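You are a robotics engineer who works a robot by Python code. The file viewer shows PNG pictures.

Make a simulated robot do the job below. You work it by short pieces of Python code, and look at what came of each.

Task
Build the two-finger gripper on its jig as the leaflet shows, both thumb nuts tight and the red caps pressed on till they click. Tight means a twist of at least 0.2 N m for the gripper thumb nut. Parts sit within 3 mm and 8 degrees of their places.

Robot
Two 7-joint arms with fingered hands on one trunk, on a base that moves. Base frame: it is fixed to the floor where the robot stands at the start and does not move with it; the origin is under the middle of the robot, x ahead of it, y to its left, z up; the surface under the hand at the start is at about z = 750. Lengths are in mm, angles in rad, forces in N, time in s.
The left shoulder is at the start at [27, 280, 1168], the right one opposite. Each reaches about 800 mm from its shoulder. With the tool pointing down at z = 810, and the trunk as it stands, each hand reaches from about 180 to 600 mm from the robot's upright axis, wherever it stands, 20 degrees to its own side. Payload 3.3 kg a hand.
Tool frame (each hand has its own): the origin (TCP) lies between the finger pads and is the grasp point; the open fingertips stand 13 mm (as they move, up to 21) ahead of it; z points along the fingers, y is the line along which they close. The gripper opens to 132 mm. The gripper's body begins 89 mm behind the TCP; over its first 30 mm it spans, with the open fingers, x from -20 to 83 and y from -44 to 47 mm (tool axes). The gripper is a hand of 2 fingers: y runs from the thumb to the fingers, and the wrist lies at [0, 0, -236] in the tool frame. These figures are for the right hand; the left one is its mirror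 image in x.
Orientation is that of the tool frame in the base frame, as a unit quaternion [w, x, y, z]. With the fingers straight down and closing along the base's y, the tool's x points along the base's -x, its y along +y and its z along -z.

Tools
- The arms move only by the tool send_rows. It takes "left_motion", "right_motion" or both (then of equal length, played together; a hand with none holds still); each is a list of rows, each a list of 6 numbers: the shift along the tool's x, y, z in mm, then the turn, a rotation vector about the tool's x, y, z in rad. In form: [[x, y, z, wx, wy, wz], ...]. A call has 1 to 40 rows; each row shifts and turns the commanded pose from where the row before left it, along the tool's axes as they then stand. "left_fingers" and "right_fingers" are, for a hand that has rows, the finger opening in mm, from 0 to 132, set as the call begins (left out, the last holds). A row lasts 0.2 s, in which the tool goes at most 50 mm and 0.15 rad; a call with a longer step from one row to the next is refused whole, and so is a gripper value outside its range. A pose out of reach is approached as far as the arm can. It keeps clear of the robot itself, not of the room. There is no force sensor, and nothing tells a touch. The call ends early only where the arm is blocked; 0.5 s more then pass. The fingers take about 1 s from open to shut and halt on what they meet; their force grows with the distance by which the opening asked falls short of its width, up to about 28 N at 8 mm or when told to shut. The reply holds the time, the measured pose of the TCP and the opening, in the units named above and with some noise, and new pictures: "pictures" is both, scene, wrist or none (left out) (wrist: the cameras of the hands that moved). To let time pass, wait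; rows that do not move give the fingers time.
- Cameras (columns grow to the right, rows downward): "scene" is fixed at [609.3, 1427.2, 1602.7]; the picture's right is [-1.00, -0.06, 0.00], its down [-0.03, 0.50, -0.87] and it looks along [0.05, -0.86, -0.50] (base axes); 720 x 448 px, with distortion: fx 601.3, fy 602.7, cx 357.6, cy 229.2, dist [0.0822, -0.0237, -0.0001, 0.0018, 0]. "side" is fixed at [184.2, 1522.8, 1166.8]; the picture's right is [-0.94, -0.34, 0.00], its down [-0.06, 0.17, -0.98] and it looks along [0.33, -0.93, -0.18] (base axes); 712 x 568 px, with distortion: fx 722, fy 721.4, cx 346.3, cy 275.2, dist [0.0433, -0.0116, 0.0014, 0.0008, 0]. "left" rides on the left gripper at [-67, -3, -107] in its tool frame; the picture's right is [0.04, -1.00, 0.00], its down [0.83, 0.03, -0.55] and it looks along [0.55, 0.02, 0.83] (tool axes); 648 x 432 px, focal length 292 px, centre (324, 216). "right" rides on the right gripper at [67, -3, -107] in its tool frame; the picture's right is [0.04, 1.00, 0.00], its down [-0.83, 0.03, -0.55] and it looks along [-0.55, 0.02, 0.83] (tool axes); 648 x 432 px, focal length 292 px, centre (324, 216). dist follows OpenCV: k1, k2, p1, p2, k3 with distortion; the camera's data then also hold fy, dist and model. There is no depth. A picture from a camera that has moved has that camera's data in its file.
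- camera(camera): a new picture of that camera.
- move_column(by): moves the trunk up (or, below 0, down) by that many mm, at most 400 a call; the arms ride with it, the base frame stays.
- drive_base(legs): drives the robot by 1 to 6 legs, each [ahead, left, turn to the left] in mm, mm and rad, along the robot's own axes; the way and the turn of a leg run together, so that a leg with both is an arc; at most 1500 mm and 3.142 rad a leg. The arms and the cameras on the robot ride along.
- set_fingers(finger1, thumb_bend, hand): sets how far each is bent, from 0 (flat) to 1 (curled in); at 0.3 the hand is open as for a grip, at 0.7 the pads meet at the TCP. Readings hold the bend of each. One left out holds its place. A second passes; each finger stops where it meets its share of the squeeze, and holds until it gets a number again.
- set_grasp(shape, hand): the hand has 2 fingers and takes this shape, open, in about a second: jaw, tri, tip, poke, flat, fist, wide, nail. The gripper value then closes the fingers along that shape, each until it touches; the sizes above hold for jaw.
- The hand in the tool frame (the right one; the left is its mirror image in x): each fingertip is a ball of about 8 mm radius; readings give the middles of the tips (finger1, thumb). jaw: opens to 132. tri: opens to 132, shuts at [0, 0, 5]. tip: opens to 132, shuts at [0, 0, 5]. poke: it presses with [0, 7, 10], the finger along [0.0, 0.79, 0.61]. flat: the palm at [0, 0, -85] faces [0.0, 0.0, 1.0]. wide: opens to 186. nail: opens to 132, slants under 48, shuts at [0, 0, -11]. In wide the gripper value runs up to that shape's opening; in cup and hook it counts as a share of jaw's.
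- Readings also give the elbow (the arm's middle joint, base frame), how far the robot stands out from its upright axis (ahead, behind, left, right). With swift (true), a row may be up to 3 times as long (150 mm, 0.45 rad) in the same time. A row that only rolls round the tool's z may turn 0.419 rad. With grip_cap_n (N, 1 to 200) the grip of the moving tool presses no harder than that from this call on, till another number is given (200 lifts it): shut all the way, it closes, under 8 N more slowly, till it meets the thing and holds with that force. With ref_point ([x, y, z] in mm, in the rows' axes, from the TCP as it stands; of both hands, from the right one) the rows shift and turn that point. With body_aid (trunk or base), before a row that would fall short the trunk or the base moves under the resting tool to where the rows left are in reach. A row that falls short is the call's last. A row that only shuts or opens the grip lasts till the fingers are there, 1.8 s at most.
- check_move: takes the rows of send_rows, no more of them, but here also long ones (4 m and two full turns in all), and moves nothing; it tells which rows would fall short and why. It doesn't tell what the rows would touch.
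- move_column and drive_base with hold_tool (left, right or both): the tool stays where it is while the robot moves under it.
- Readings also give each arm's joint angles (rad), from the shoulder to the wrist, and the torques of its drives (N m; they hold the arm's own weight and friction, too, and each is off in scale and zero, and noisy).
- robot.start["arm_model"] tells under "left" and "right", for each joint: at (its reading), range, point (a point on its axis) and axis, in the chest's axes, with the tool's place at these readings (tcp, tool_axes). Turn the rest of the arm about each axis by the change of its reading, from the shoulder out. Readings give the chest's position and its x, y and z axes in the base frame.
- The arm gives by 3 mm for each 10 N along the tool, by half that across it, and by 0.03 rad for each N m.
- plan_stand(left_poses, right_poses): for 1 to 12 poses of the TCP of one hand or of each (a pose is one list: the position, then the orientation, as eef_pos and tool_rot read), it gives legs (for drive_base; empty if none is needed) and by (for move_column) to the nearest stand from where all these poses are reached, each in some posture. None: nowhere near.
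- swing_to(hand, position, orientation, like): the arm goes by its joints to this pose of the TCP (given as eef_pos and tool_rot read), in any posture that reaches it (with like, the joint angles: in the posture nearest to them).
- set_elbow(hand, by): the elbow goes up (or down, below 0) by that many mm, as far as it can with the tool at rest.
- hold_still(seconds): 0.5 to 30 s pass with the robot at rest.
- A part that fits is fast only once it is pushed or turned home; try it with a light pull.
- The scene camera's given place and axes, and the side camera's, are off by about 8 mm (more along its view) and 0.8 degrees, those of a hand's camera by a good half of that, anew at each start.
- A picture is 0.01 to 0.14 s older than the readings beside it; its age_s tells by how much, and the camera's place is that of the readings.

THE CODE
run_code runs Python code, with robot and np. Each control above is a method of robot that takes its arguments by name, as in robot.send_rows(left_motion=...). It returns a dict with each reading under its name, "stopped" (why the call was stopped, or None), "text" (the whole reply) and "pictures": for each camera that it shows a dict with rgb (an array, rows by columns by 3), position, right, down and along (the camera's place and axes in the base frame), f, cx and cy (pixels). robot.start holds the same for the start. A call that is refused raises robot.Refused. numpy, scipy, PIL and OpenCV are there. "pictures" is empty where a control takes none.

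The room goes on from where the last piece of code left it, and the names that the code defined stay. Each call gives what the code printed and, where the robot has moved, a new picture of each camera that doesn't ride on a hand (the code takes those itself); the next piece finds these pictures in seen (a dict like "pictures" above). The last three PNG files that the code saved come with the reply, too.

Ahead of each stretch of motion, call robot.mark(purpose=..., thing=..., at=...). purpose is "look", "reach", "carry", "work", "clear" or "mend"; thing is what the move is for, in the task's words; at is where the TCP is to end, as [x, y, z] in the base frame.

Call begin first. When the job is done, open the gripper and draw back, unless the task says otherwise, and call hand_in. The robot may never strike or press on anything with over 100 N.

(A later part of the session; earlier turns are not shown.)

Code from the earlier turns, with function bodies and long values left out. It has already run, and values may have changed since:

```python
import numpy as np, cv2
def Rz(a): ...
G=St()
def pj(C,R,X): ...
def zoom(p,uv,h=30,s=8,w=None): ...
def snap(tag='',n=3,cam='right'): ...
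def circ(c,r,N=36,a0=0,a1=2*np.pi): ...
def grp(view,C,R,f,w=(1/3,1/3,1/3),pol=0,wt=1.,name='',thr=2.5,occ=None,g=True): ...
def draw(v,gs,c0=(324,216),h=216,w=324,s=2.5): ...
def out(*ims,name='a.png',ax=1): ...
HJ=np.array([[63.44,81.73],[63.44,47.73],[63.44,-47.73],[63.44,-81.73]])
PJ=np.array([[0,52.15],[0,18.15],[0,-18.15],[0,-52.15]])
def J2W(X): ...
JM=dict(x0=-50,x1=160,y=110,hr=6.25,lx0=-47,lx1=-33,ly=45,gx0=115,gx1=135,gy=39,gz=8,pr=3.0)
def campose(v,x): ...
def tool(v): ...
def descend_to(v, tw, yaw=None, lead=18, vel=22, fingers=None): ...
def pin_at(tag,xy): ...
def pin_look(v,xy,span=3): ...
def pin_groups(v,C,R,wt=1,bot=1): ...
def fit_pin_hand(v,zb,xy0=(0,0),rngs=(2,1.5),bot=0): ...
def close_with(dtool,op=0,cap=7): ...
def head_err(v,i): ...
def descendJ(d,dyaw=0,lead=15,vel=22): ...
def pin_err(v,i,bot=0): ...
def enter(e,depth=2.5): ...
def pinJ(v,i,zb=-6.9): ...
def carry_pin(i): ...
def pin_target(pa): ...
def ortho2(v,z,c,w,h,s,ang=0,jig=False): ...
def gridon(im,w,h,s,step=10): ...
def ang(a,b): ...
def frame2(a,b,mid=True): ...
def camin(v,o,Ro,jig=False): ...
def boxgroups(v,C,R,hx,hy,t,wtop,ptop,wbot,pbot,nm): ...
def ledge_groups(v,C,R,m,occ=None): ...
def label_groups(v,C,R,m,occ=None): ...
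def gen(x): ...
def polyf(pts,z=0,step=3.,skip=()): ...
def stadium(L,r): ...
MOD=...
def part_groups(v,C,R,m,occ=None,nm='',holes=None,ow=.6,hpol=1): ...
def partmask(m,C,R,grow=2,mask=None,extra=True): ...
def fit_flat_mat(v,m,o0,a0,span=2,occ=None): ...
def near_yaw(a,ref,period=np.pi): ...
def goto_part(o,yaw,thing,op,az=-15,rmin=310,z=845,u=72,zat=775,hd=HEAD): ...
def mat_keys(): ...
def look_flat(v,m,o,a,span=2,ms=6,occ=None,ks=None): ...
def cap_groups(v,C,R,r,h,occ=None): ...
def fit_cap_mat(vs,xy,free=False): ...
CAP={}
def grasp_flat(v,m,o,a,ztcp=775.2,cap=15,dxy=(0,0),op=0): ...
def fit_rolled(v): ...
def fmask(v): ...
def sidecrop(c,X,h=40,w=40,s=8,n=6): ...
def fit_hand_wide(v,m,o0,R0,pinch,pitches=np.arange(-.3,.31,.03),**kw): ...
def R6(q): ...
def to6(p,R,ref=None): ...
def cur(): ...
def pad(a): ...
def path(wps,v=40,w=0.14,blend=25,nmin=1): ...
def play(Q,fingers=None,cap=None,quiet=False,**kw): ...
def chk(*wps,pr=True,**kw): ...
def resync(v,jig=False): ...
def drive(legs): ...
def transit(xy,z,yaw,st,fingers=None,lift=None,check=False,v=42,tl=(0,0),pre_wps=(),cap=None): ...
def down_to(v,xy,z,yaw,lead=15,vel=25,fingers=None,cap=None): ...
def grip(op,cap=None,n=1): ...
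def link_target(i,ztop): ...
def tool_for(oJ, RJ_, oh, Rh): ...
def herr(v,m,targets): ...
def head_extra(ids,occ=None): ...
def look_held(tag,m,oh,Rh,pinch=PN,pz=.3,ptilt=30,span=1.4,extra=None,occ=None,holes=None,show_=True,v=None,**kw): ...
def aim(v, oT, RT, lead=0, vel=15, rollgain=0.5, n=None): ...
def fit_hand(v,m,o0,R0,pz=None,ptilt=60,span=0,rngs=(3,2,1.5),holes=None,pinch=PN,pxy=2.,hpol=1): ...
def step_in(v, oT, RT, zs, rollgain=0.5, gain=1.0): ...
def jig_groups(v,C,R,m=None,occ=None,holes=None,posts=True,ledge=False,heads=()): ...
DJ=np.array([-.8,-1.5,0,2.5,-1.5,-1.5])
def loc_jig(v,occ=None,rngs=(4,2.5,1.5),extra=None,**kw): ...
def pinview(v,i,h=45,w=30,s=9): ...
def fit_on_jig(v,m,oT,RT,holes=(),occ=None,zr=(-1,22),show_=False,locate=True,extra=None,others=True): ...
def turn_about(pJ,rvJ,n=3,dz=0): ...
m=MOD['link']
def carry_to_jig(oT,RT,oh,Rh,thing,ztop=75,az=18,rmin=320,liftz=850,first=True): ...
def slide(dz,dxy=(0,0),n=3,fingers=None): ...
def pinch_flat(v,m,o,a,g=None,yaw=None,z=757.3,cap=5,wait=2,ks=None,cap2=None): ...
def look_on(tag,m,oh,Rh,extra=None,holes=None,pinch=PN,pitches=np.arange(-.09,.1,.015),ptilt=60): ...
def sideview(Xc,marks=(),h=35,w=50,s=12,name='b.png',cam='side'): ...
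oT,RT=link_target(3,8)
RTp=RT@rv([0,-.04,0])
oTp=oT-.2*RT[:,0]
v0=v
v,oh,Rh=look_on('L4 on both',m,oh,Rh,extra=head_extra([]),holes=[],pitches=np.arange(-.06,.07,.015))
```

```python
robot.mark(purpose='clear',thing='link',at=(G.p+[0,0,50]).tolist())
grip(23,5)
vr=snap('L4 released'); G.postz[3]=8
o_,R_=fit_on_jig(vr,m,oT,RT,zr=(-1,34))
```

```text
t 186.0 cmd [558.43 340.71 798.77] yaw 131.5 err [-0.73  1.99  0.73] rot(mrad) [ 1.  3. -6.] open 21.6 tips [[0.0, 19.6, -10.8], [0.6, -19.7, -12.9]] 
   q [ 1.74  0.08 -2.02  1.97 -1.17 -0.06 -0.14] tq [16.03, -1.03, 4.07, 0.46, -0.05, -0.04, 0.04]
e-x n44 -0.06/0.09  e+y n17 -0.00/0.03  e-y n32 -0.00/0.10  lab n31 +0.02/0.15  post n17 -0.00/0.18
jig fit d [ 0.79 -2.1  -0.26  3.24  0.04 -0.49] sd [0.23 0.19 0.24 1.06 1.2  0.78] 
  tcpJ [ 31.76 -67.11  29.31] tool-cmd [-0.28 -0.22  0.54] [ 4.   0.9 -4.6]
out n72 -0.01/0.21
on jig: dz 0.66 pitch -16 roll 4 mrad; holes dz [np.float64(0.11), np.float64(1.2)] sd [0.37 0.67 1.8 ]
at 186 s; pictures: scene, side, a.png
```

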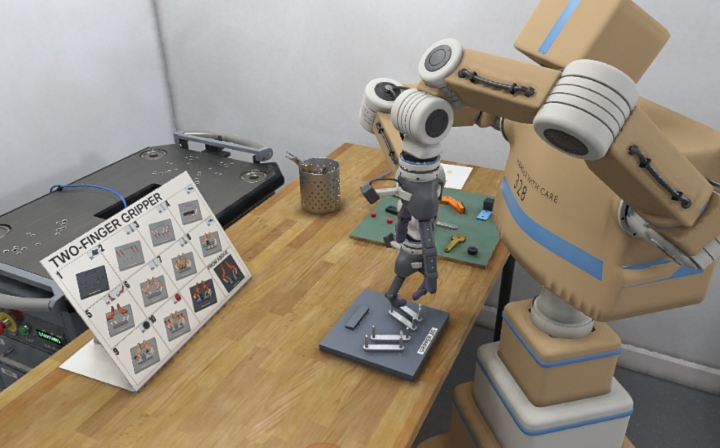

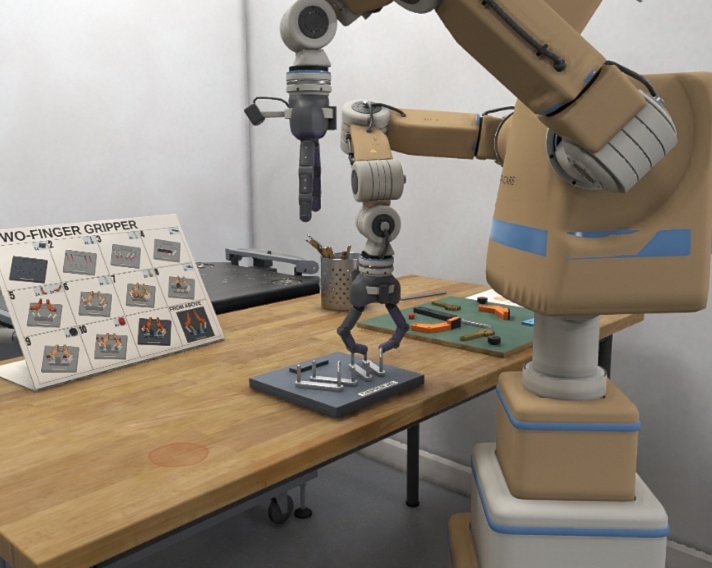

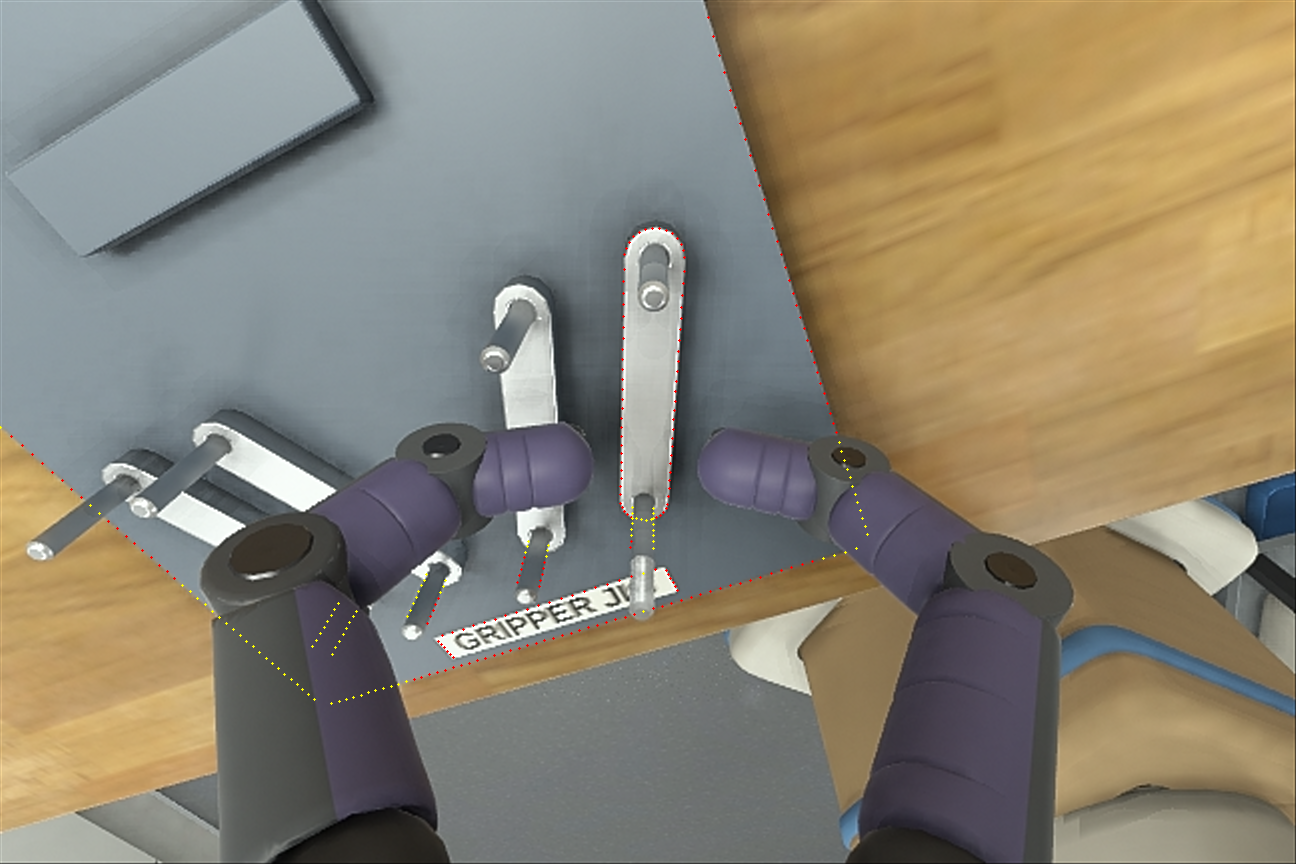

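```python
def rodmask(C,R,mask=None,tops=None):
    mask=np.zeros((432,648),np.uint8) if mask is None else mask
    for q,h in [(PJ[0],50),(PJ[1],33),(PJ[2],33),(PJ[3],50)]+[(q,37) for q in HJ]:
        pts=np.r_[circ([*q,G.rodz],3.7,12)[0],circ([*q,h],3.7,12)[0]]
        if (((pts-C)@R)[:,2]>10).all(): cv2.fillConvexPoly(mask,cv2.convexHull(pj(C,R,pts).round().astype(np.int32)),1)
    return mask
G.rodz=8
def jig_extra(ledge=True,tips=(),wt=.3,skip=()):
    cache={}
    def ex(C,R):
        v=G.curv; gs=[]
        if 'm' not in cache:
            C0,R0=campose(v,DJ); cache['m']=[]
            for i,(mm,po,pR) in enumerate(G.placed):
                mk=G.heldmask.copy() if G.heldmask is not None else np.zeros((432,648),np.uint8); rodmask(C0,R0,mk)
                for j,(m2,o2,R2_) in enumerate(G.placed):
                    if j!=i and (o2[2]>po[2]+1 or np.linalg.norm(o2[:2]-C0[:2])<np.linalg.norm(po[:2]-C0[:2])): partmask(m2,R2_.T@(C0-o2),R2_.T@R0,3,mk)
                cache['m'].append(mk)
        if ledge: gs+=ledge_groups(v,C,R,JM,G.curocc)
        for i,((mm,po,pR),mk) in enumerate(zip(G.placed,cache['m'])):
            if i in skip or not mm.get('land',True): continue
            gs.append(grp(v,pR.T@(C-po),pR.T@R,mm['out'],mm['ow'],mm['opol'],wt,'pl%d'%i,occ=mk,thr=6,g=mm.get('g',True)))
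        return gs
    return ex
G.heldmask=None
o_,R_=fit_on_jig(vr,m,oT,RT,zr=(-1,6),extra=jig_extra())
G.placed.append((m,oT,RT))
sideview(J2W([30,-60,10]),h=25,w=40,s=14)
```

```text
e-x n44 -0.02/0.14  e+y n17 +0.06/0.03  e-y n32 -0.01/0.08  lab n31 -0.03/0.14  post n17 -0.07/0.13  ledge n51 +0.17/0.32  pl0 n37 +0.00/0.54  pl1 n40 +0.07/0.65  pl2 n22 +0.39/0.51
jig fit d [ 0.82 -2.11 -0.22  3.2   0.28 -1.12] sd [0.13 0.08 0.1  0.52 0.64 0.48] 
  tcpJ [ 31.78 -67.08  29.36] tool-cmd [-0.25 -0.21  0.59] [ 4.   1.2 -5.3]
out n72 -0.01/0.22
on jig: dz 0.72 pitch -16 roll 5 mrad; holes dz [np.float64(0.17), np.float64(1.27)] sd [0.37 0.67 1.8 ]
at 186 s; pictures: a.png, b.png
```

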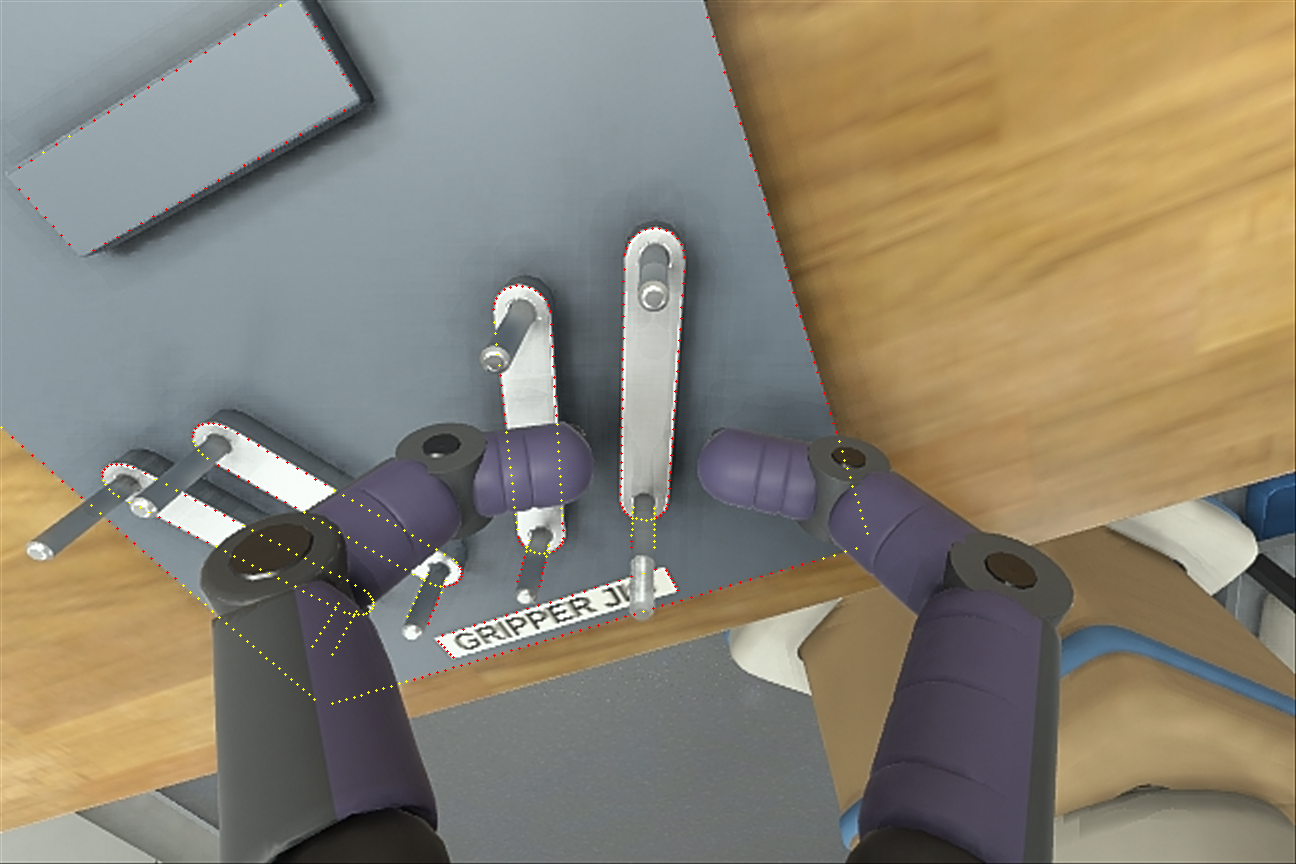

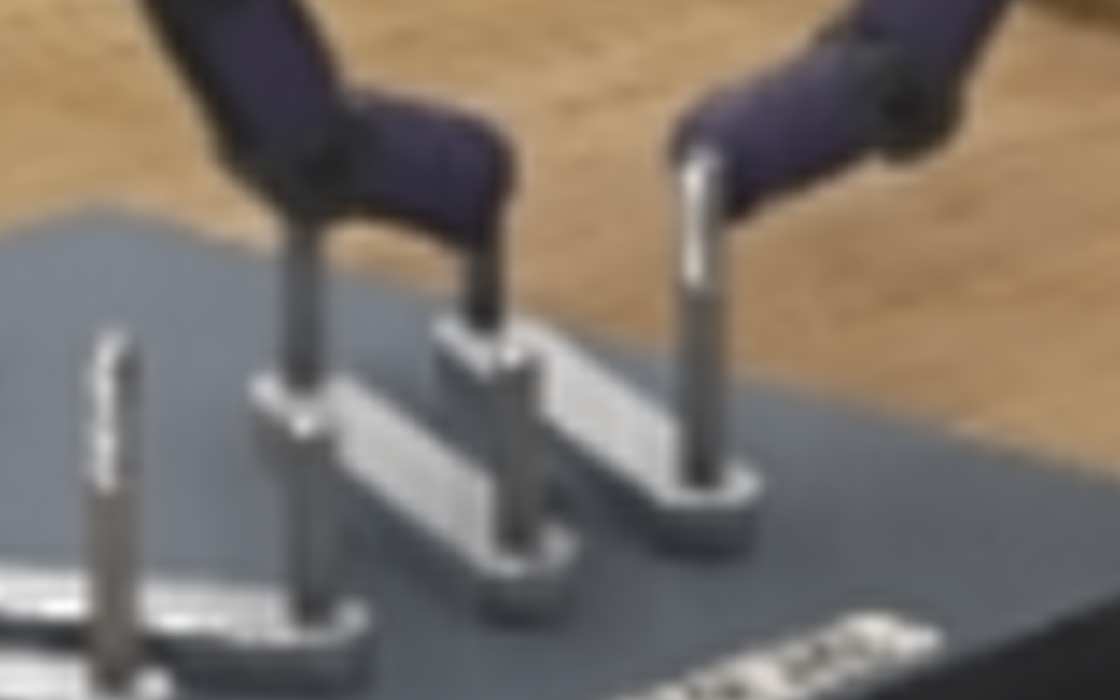

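```python
poly=np.array([(-62,-12),(62,-12),(62,12),(-62,12)],float)
MOD['bar']=dict(t=12,holes=[(-52.15,0),(-18.15,0),(18.15,0),(52.15,0)],hw=(1/3,1/3,1/3),ow=None,opol=0,poly=poly,out=polyf(poly,step=2.5))
m=MOD['bar']; resync(vr,True)
o,Ro=frame2('B1','B4'); a=ang('B1','B4'); yaw=near_yaw(a,np.radians(140)); print(o,np.degrees(yaw))
r=goto_part(o,yaw,'spacer bar',33,az=-10,zat=758)
v=snap('above bar')
o,a=look_flat(v,m,o,a)
```

```text
[ 555.27 -124.89  773.38] 146.80411368515098
stand [117.61  91.06   0.3 ] r 331 az -10 [ 72.   130.15]
base [114.2  87.7   0.3] None
t 191.3 cmd [ 550.34 -131.31  845.  ] yaw 146.4 err [ 3.46  5.61 -2.2 ] rot(mrad) [-3.  3.  4.] open 31.3 tips [[0.7, 24.3, -10.3], [0.7, -25.0, -10.9]] 
   q [ 1.98  0.82 -2.2   1.98 -1.16  0.09 -1.16] tq [15.87, -2.1, 4.4, 0.26, -0.08, -0.17, 0.0]
B1 n24 -0.06/0.18  B2 n24 -0.16/0.19  B3 n24 -0.06/0.19  B4 n24 -0.06/0.07  F1b n9 -0.42/0.25  F2a n24 -0.05/0.14  F2b n24 -0.07/0.10  G1a n24 -0.14/0.25  G1b n24 -0.06/0.44  G2a n24 -0.18/0.34  L3a n24 -0.10/0.13  L3b n20 -0.21/0.39  L6a n24 -0.19/0.18  V1 n24 -0.38/0.99
mat fit d [ 0.42  1.06 -0.58  4.21  2.08  0.61] sd [0.07 0.07 0.09 0.3  0.4  0.19] 
  tool-cmd [ 3.94  7.14 -2.38] [1.4 4.7 4.1]
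h0 n28 -0.10/0.10  h1 n28 -0.08/0.08  h2 n28 -0.03/0.17  h3 n28 -0.03/0.15  out n102 +0.01/0.14
part [ 555.36 -124.88  773.38] ang -33.27 in tool [ 1.62 -0.09 69.22] dyaw 0.09 tcp [ 554.28 -124.17  842.62]
at 191 s; pictures: scene, side, a.png
```

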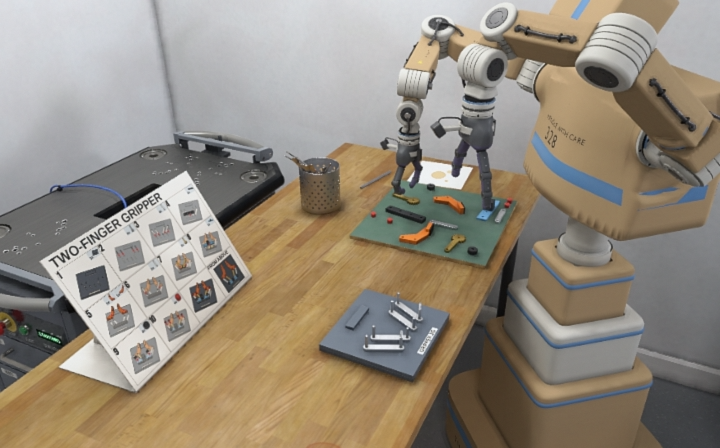

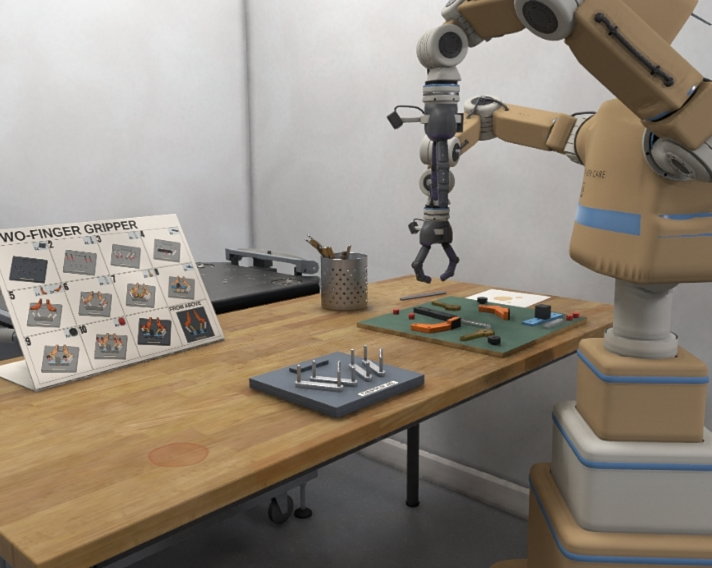

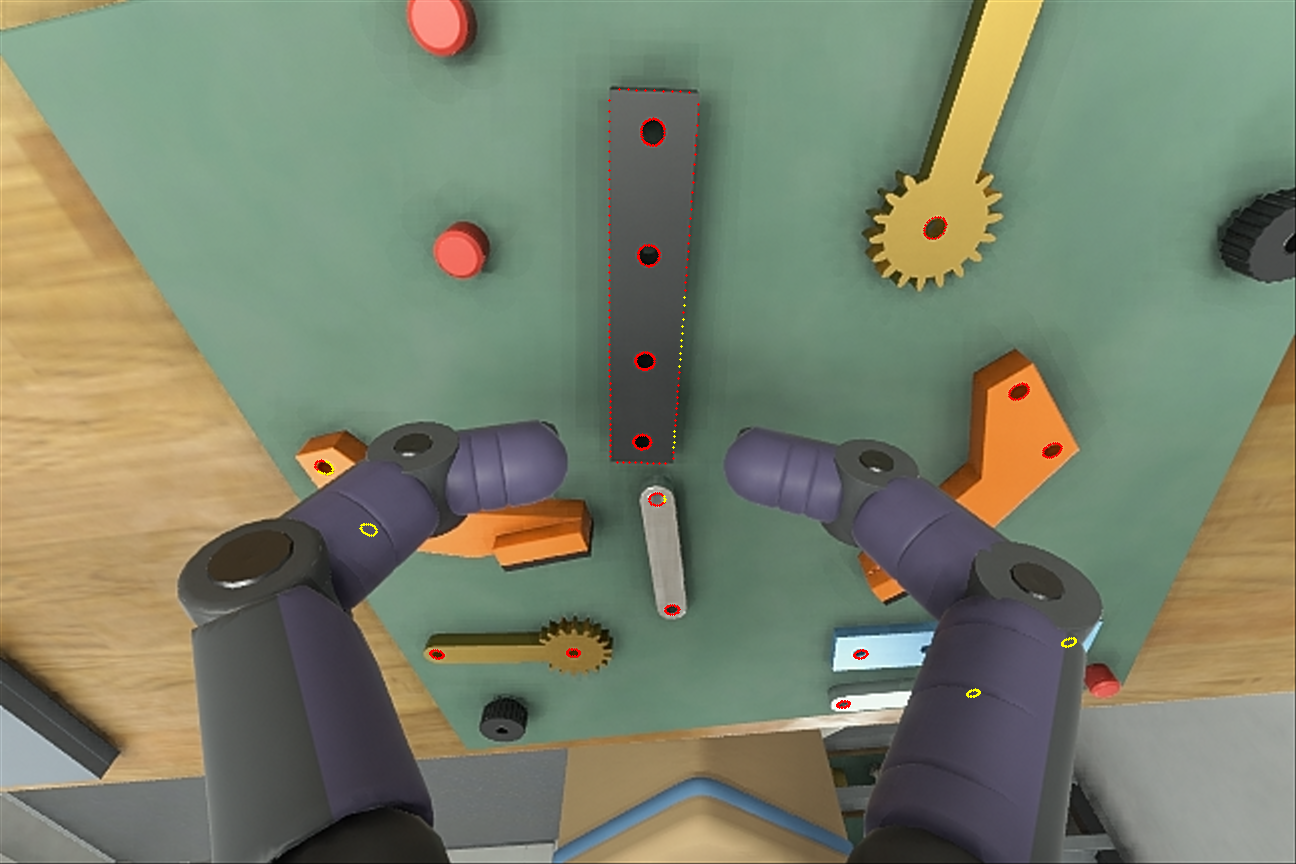

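```python
yaw=near_yaw(a,G.yaw); g=o+1.*np.array([np.cos(yaw),np.sin(yaw),0])
down_to(v,g,773.5,yaw)
v=snap('bar low'); o,a=look_flat(v,m,o,a,ms=3)
tp,tR=tool(v); print('C1 in tool',tR.T@(np.r_[CAP['C1'],773]-tp))
```

```text
t 193.2 cmd [ 554.52 -124.34  773.5 ] yaw 146.7 err [-0.42 -2.06  2.1 ] rot(mrad) [-2. -1. -3.] open 31.5 tips [[0.7, 24.3, -10.3], [0.7, -25.0, -10.9]] 
   q [ 1.76  0.81 -2.18  1.88 -1.06 -0.05 -1.23] tq [16.5, -1.18, 4.12, 0.65, 0.0, -0.03, -0.03]
B1 n24 -0.10/0.11  B2 n24 -0.06/0.15  B3 n24 -0.11/0.24  B4 n24 -0.01/0.09  F2a n24 -0.18/0.11  F2b n24 -0.18/0.09  G1a n24 -0.40/0.93  G2a n24 -0.08/0.43  L3a n24 -0.27/0.26  L3b n24 -0.12/0.27  V4 n16 -1.49/0.66
mat fit d [ 0.54  0.91 -1.43  5.77 -0.79  2.28] sd [0.04 0.04 0.07 0.25 0.39 0.2 ] 
  tool-cmd [-0.06 -0.82  1.06] [ 3.7 -2.3 -0.2]
h0 n28 -0.08/0.12  h1 n28 -0.07/0.15  h2 n28 -0.09/0.16  h3 n28 -0.03/0.13  out n89 -0.10/0.20
part [ 555.28 -124.91  773.38] ang -33.18 in tool [ 0.55 -0.65  1.18] dyaw 0.10 tcp [ 554.46 -125.15  774.56]
C1 in tool [ 16.61 -59.61   1.82]
at 193 s; pictures: scene, side, a.png
```

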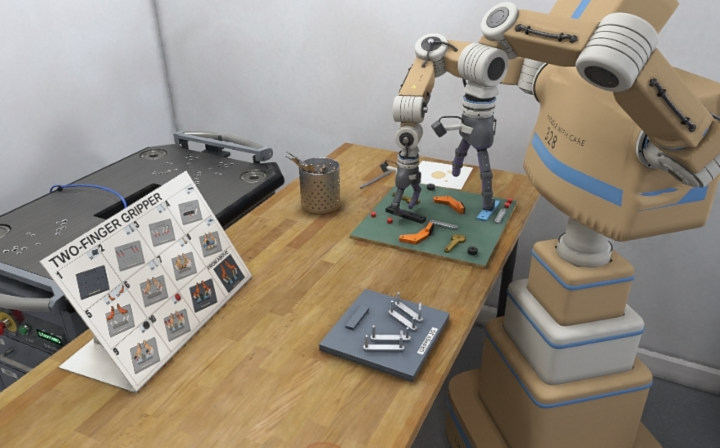

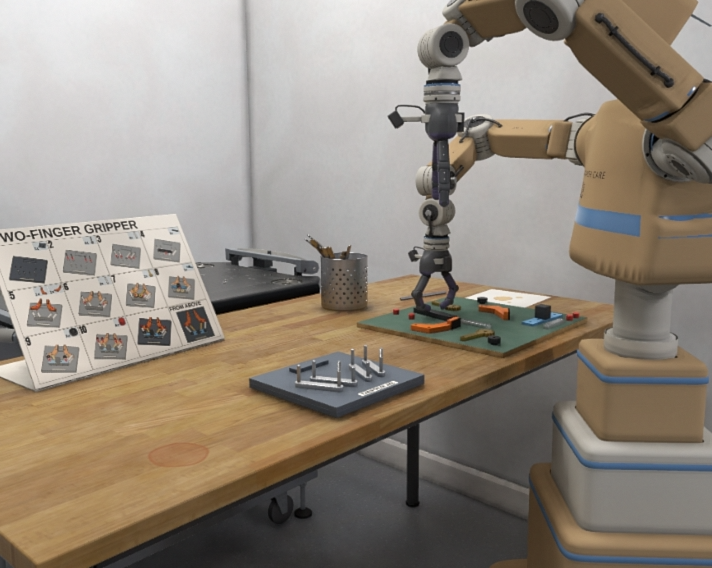

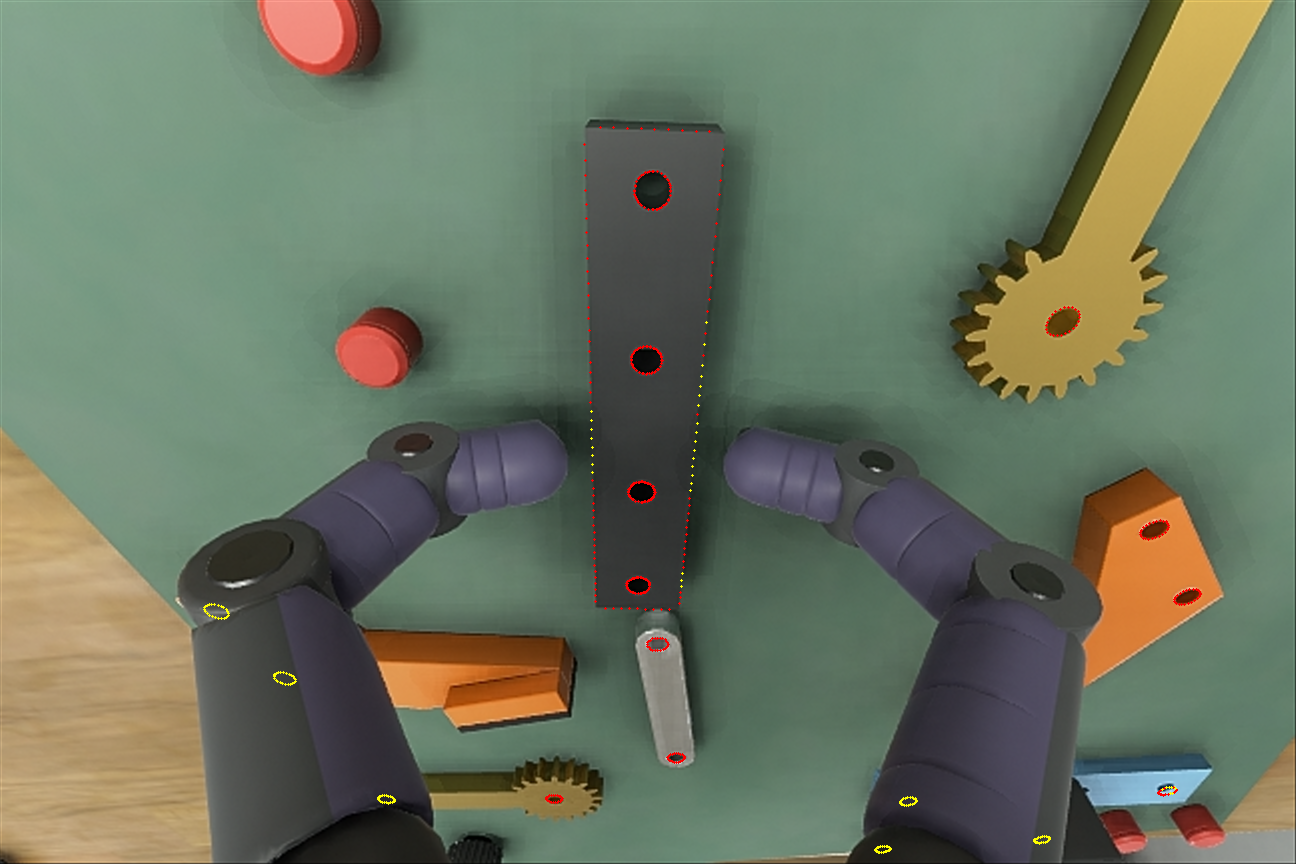

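```python
G.gone.add('B')
g=o-.6*tR[:,0]+0.3*tR[:,1]
vg,oh,Rh=pinch_flat(v,m,o,a,g=g,cap=5,cap2=12,wait=3,z=758.3)
print(Rh.round(3))
```

```text
t 195.0 cmd [ 554.61 -124.83  758.3 ] yaw 146.8 err [-0.41 -1.17  1.1 ] rot(mrad) [-1. -4. -5.] open 23.2 tips [[0.4, 18.2, -11.0], [-0.5, -20.1, -11.0]] 
   q [ 1.66  0.81 -2.12  1.83 -1.07 -0.09 -1.27] tq [14.38, -1.16, 3.72, 0.81, -0.35, 0.02, 0.01]
t 195.7 cmd [ 554.61 -124.83  758.3 ] yaw 146.8 err [-0.91 -2.07  0.6 ] rot(mrad) [-2. -1. -5.] open 20.4 tips [[0.4, 15.0, -12.2], [-0.1, -18.9, -11.8]] 
   q [ 1.66  0.81 -2.12  1.83 -1.07 -0.09 -1.27] tq [15.28, -1.38, 4.05, 0.91, -0.17, 0.15, 0.03]
F1b n15 -0.03/0.16  F2a n14 +0.52/1.14  F2b n24 -0.28/1.19  G1a n24 -0.15/0.41  G2a n24 +0.04/0.13  L3a n24 -0.28/0.60  L3b n24 -0.04/0.70  V4 n24 -0.03/0.32
mat fit d [ 1.61  1.63 -1.33  0.33  2.22  3.45] sd [0.04 0.09 0.07 0.35 0.24 0.3 ] 
  tool-cmd [ 0.37 -0.93 -0.59] [-2.1  0.3 -0.5]
h0 n28 -0.17/0.26  h1 n28 +0.00/0.17  h2 n28 +0.02/0.18  h3 n28 +0.00/0.15  out n91 +0.02/0.19
tcp [ 554.98 -125.76  757.71] part in tool [ -0.09  -1.17 -15.67] opening 20.4
[[ 1. -0.  0.]
 [-0. -1.  0.]
 [ 0. -0. -1.]]
at 196 s; pictures: scene, side, b.png
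```

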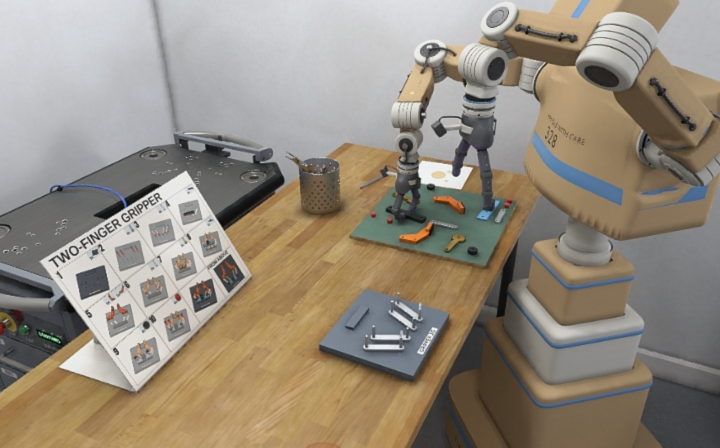

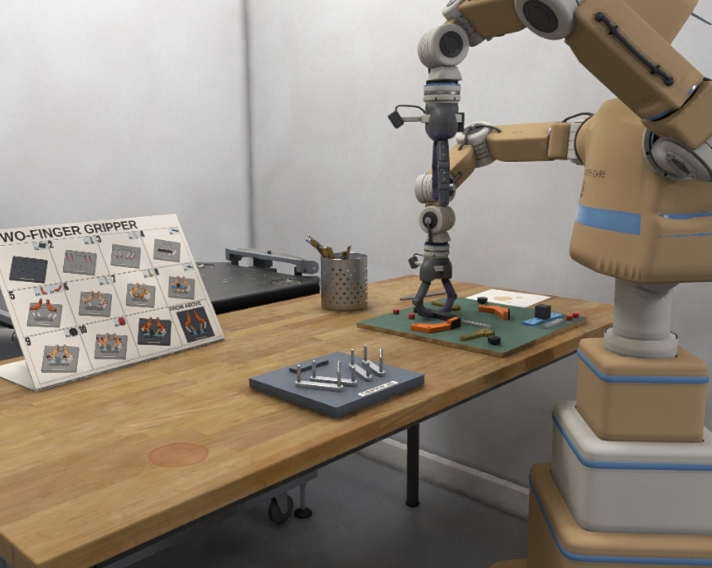

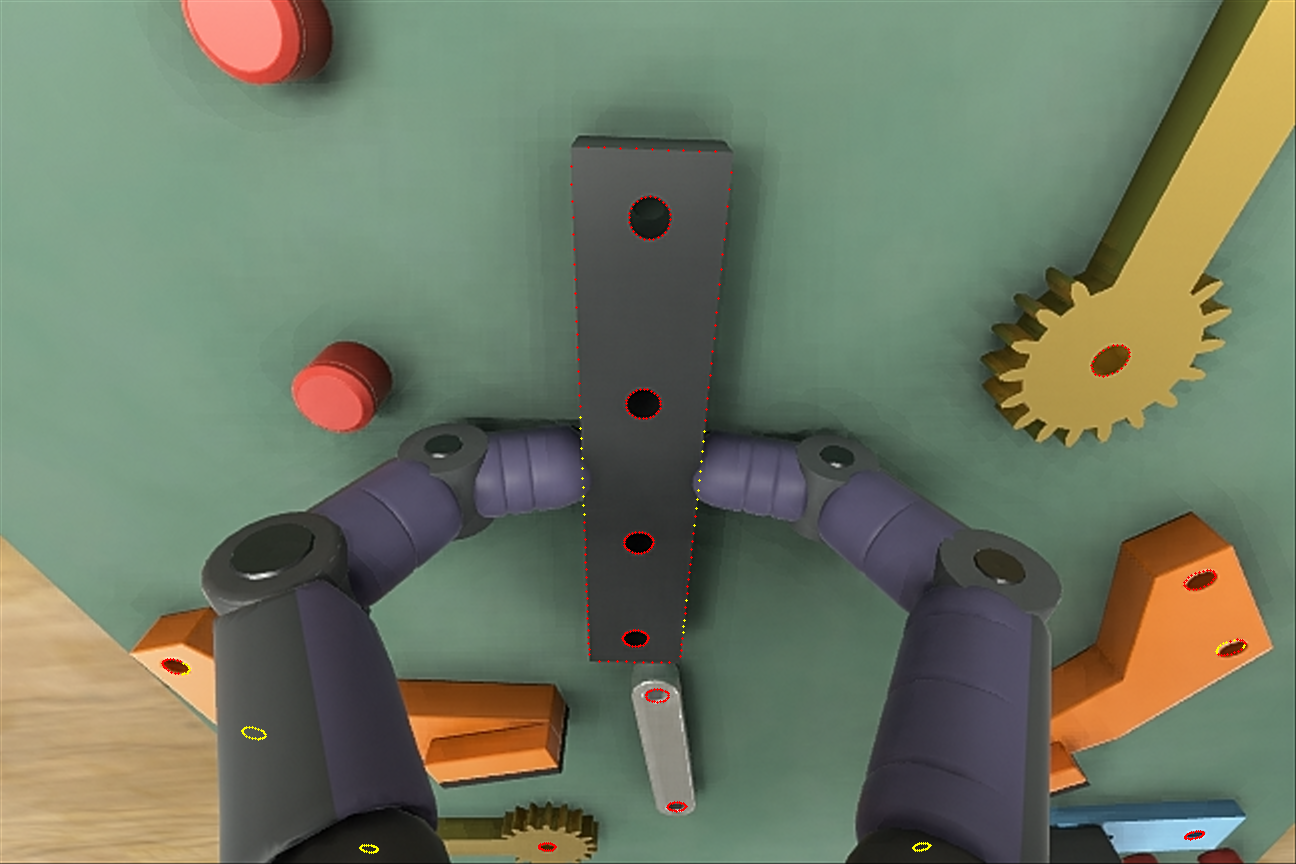

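```python
oT,RT=np.array([0,0,20.]),Rz(-np.pi/2); G.zp=(-14.6,.8); PB=(0,0,-10)
r=carry_to_jig(oT,RT,oh+[0,0,1],Rh,'spacer bar',ztop=80)
v=snap('bar above jig')
oh,Rh=fit_hand_wide(v,m,np.r_[oh[:2],-14.6],Rh,PB,pitches=np.arange(-.12,.13,.02))
v,oh,Rh=look_held('',m,oh,Rh,pinch=PB,extra=jig_extra(),v=v)
E=herr(v,m,PJ)
```

```text
stand [257.06 414.85   0.3 ] 320 36.61762190107219 q [554.56 415.07 835.33   1.16  -0.     0.  ]
base [252.8  416.     0.31] None
t 203.1 cmd [550.3  418.6  835.33] yaw 66.9 err [ 0.1  -5.2  -1.33] rot(mrad) [-8. -0. -5.] open 19.6 tips [[-0.3, 17.4, -12.4], [-0.1, -18.9, -11.8]] 
   q [ 1.77  0.09 -1.88  2.04 -1.24  0.02  1.08] tq [15.29, 0.01, 4.3, -0.14, 0.06, -0.01, 0.08]
coarse 91.85812849909235 -0.019999999999999976 [-0.7   0.   -0.01]
h0 n28 -0.06/0.13  h1 n28 -0.05/0.13  h2 n28 -0.03/0.11  h3 n23 +0.03/0.10  out n88 +0.00/0.19
in hand o [ -0.14  -0.94 -15.33] zp -15.33 pitch 4 roll 3 change [ 0.64  0.22 -0.74] [ 1.1 16.9  0.8]
h0 n28 -0.06/0.13  h1 n28 -0.05/0.13  h2 n28 -0.03/0.11  h3 n23 +0.03/0.10  out n88 +0.00/0.19
in hand o [ -0.14  -0.94 -15.33] zp -15.33 pitch 4 roll 3 change [ 0.  0. -0.] [-0.  0.  0.]
e-x n41 -0.03/0.13  e+x n45 -0.07/0.06  e+y n20 -0.01/0.13  lab n23 -0.09/0.29  ledge n54 +0.01/0.21  pl0 n11 +0.15/0.15  pl1 n42 -0.27/0.23  pl2 n15 -0.17/0.08  pl3 n38 -0.54/0.88
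jig fit d [-0.49 -1.    0.26 -0.3  -2.85 -0.9 ] sd [0.19 0.12 0.12 0.6  0.87 0.45] 
  tcpJ [-4.26 -4.16 64.19] tool-cmd [-0.16 -6.03 -1.14] [-9.3 -3.2 -5.2]
hole bottoms - pins: [[-3.41, -3.95, 67.31], [-3.34, -3.95, 67.45], [-3.26, -3.95, 67.6], [-3.2, -3.94, 67.75]] tilt mrad [4. 8.]
at 203 s; pictures: scene, side, a.png
```

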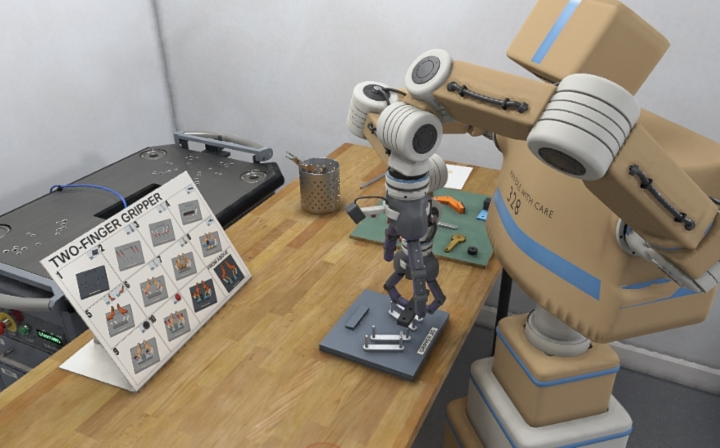

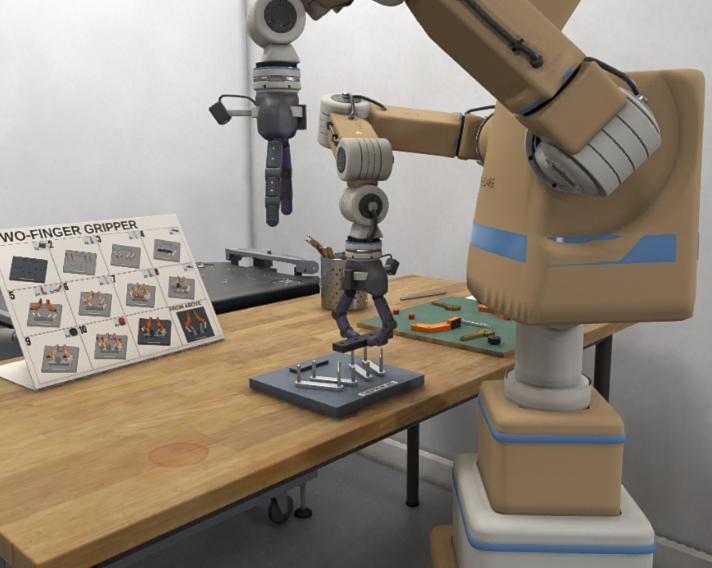

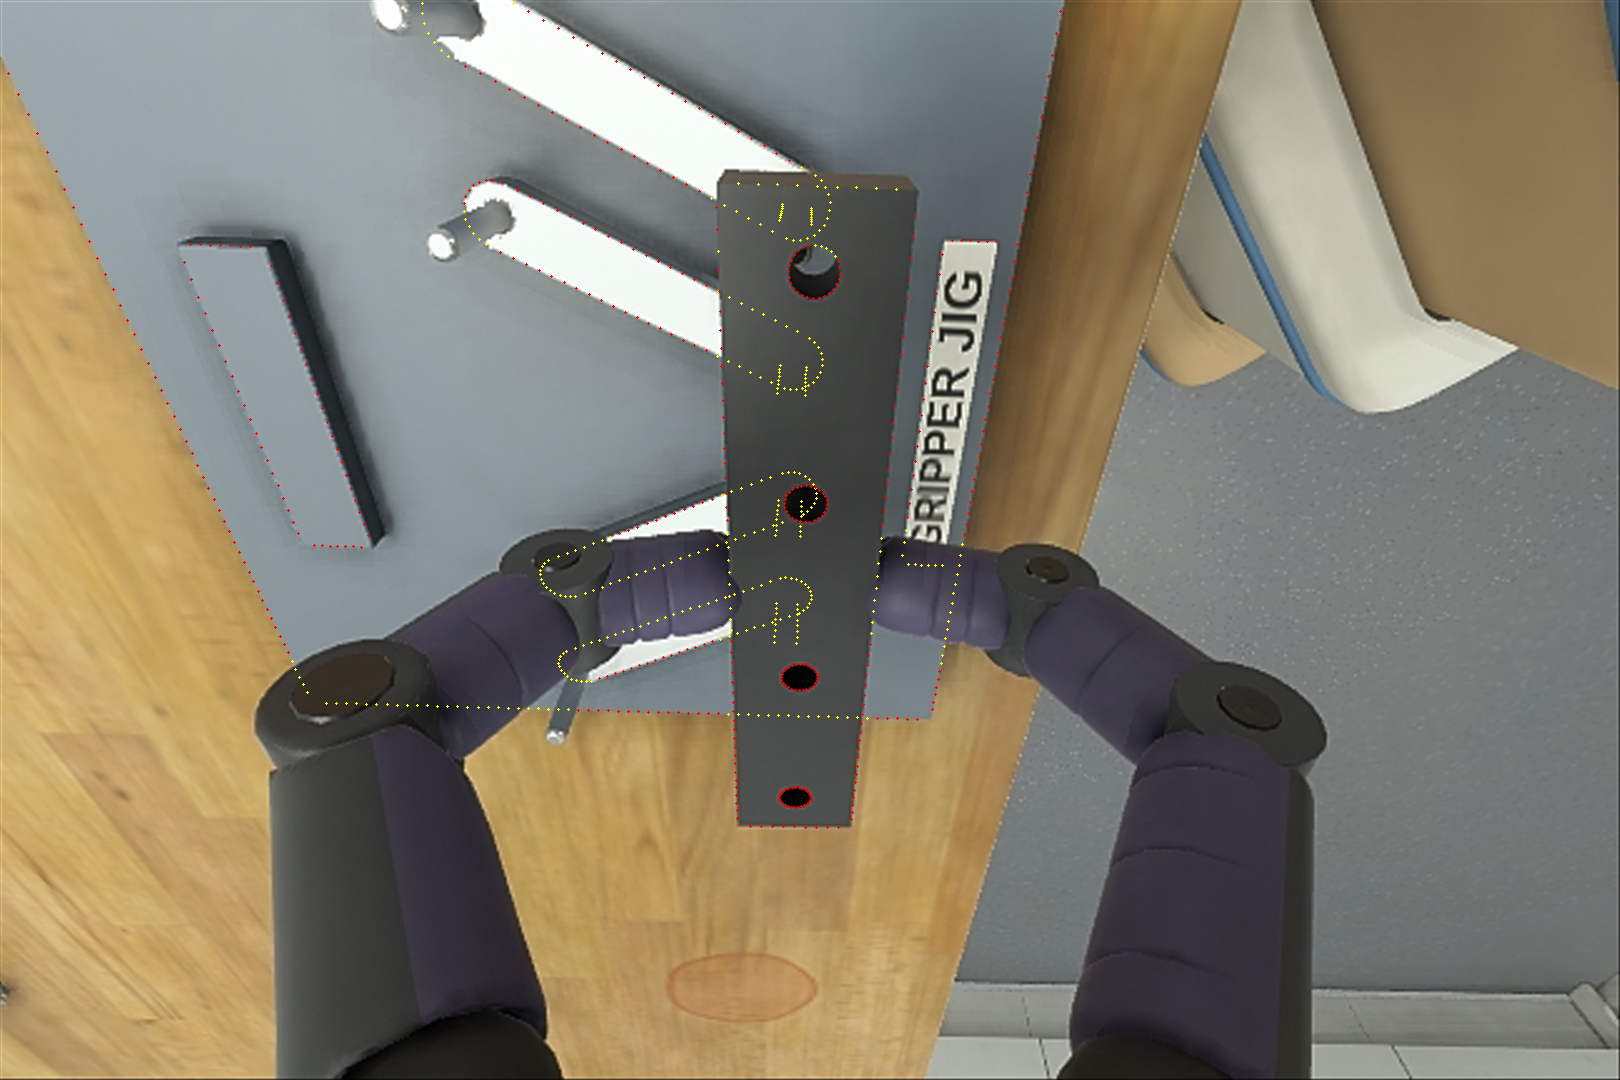

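```python
im=draw(v,v['gs'],c0=(230,58),h=58,w=100,s=7)
out(im)
g_=[g for g in v['gs'] if g['name']=='pl3'][0]
print(np.c_[m['out'][0][:0,:2]].shape); P_=MOD['link']['out'][0]
print(np.c_[P_[:,:2],((g_['e']-g_['uv'])*g_['n']).sum(1)][g_['ok']].round(1).tolist())
sideview(J2W([30,-60,10]),h=25,w=40,s=14)
sideview(J2W([30,-60,10]),h=20,w=30,s=18,cam='scene',name='c.png')
```

```text
(0, 2)
[[-15.6, 6.9, -0.7], [-12.8, 6.9, -0.7], [-9.9, 6.9, -0.7], [-7.1, 6.9, -0.7], [-4.2, 6.9, -0.7], [-1.4, 6.9, -0.8], [1.4, 6.9, -0.8], [4.2, 6.9, -0.8], [7.1, 6.9, -0.9], [9.9, 6.9, -0.9], [12.8, 6.9, -0.9], [15.6, 6.9, -1.0], [18.4, 6.9, -1.2], [21.2, 6.9, -1.1], [24.1, 6.9, -1.3], [26.9, 6.9, -1.4], [29.8, 6.9, -1.3], [32.6, 6.9, -1.2], [-29.8, -6.9, -0.3], [-26.9, -6.9, -0.5], [-24.1, -6.9, -0.6], [-21.2, -6.9, -0.3], [-18.4, -6.9, -0.3], [-15.6, -6.9, -0.1], [-12.8, -6.9, 0.1], [-9.9, -6.9, 0.3], [-7.1, -6.9, 0.3], [-4.2, -6.9, 0.4], [-1.4, -6.9, 0.4], [1.4, -6.9, 0.5], [4.2, -6.9, 0.6], [7.1, -6.9, 0.8], [9.9, -6.9, 0.8], [12.8, -6.9, 0.9], [15.6, -6.9, 1.1], [18.4, -6.9, 1.1], [21.2, -6.9, 1.2], [24.1, -6.9, 1.0]]
at 203 s; pictures: a.png, b.png, c.png
```

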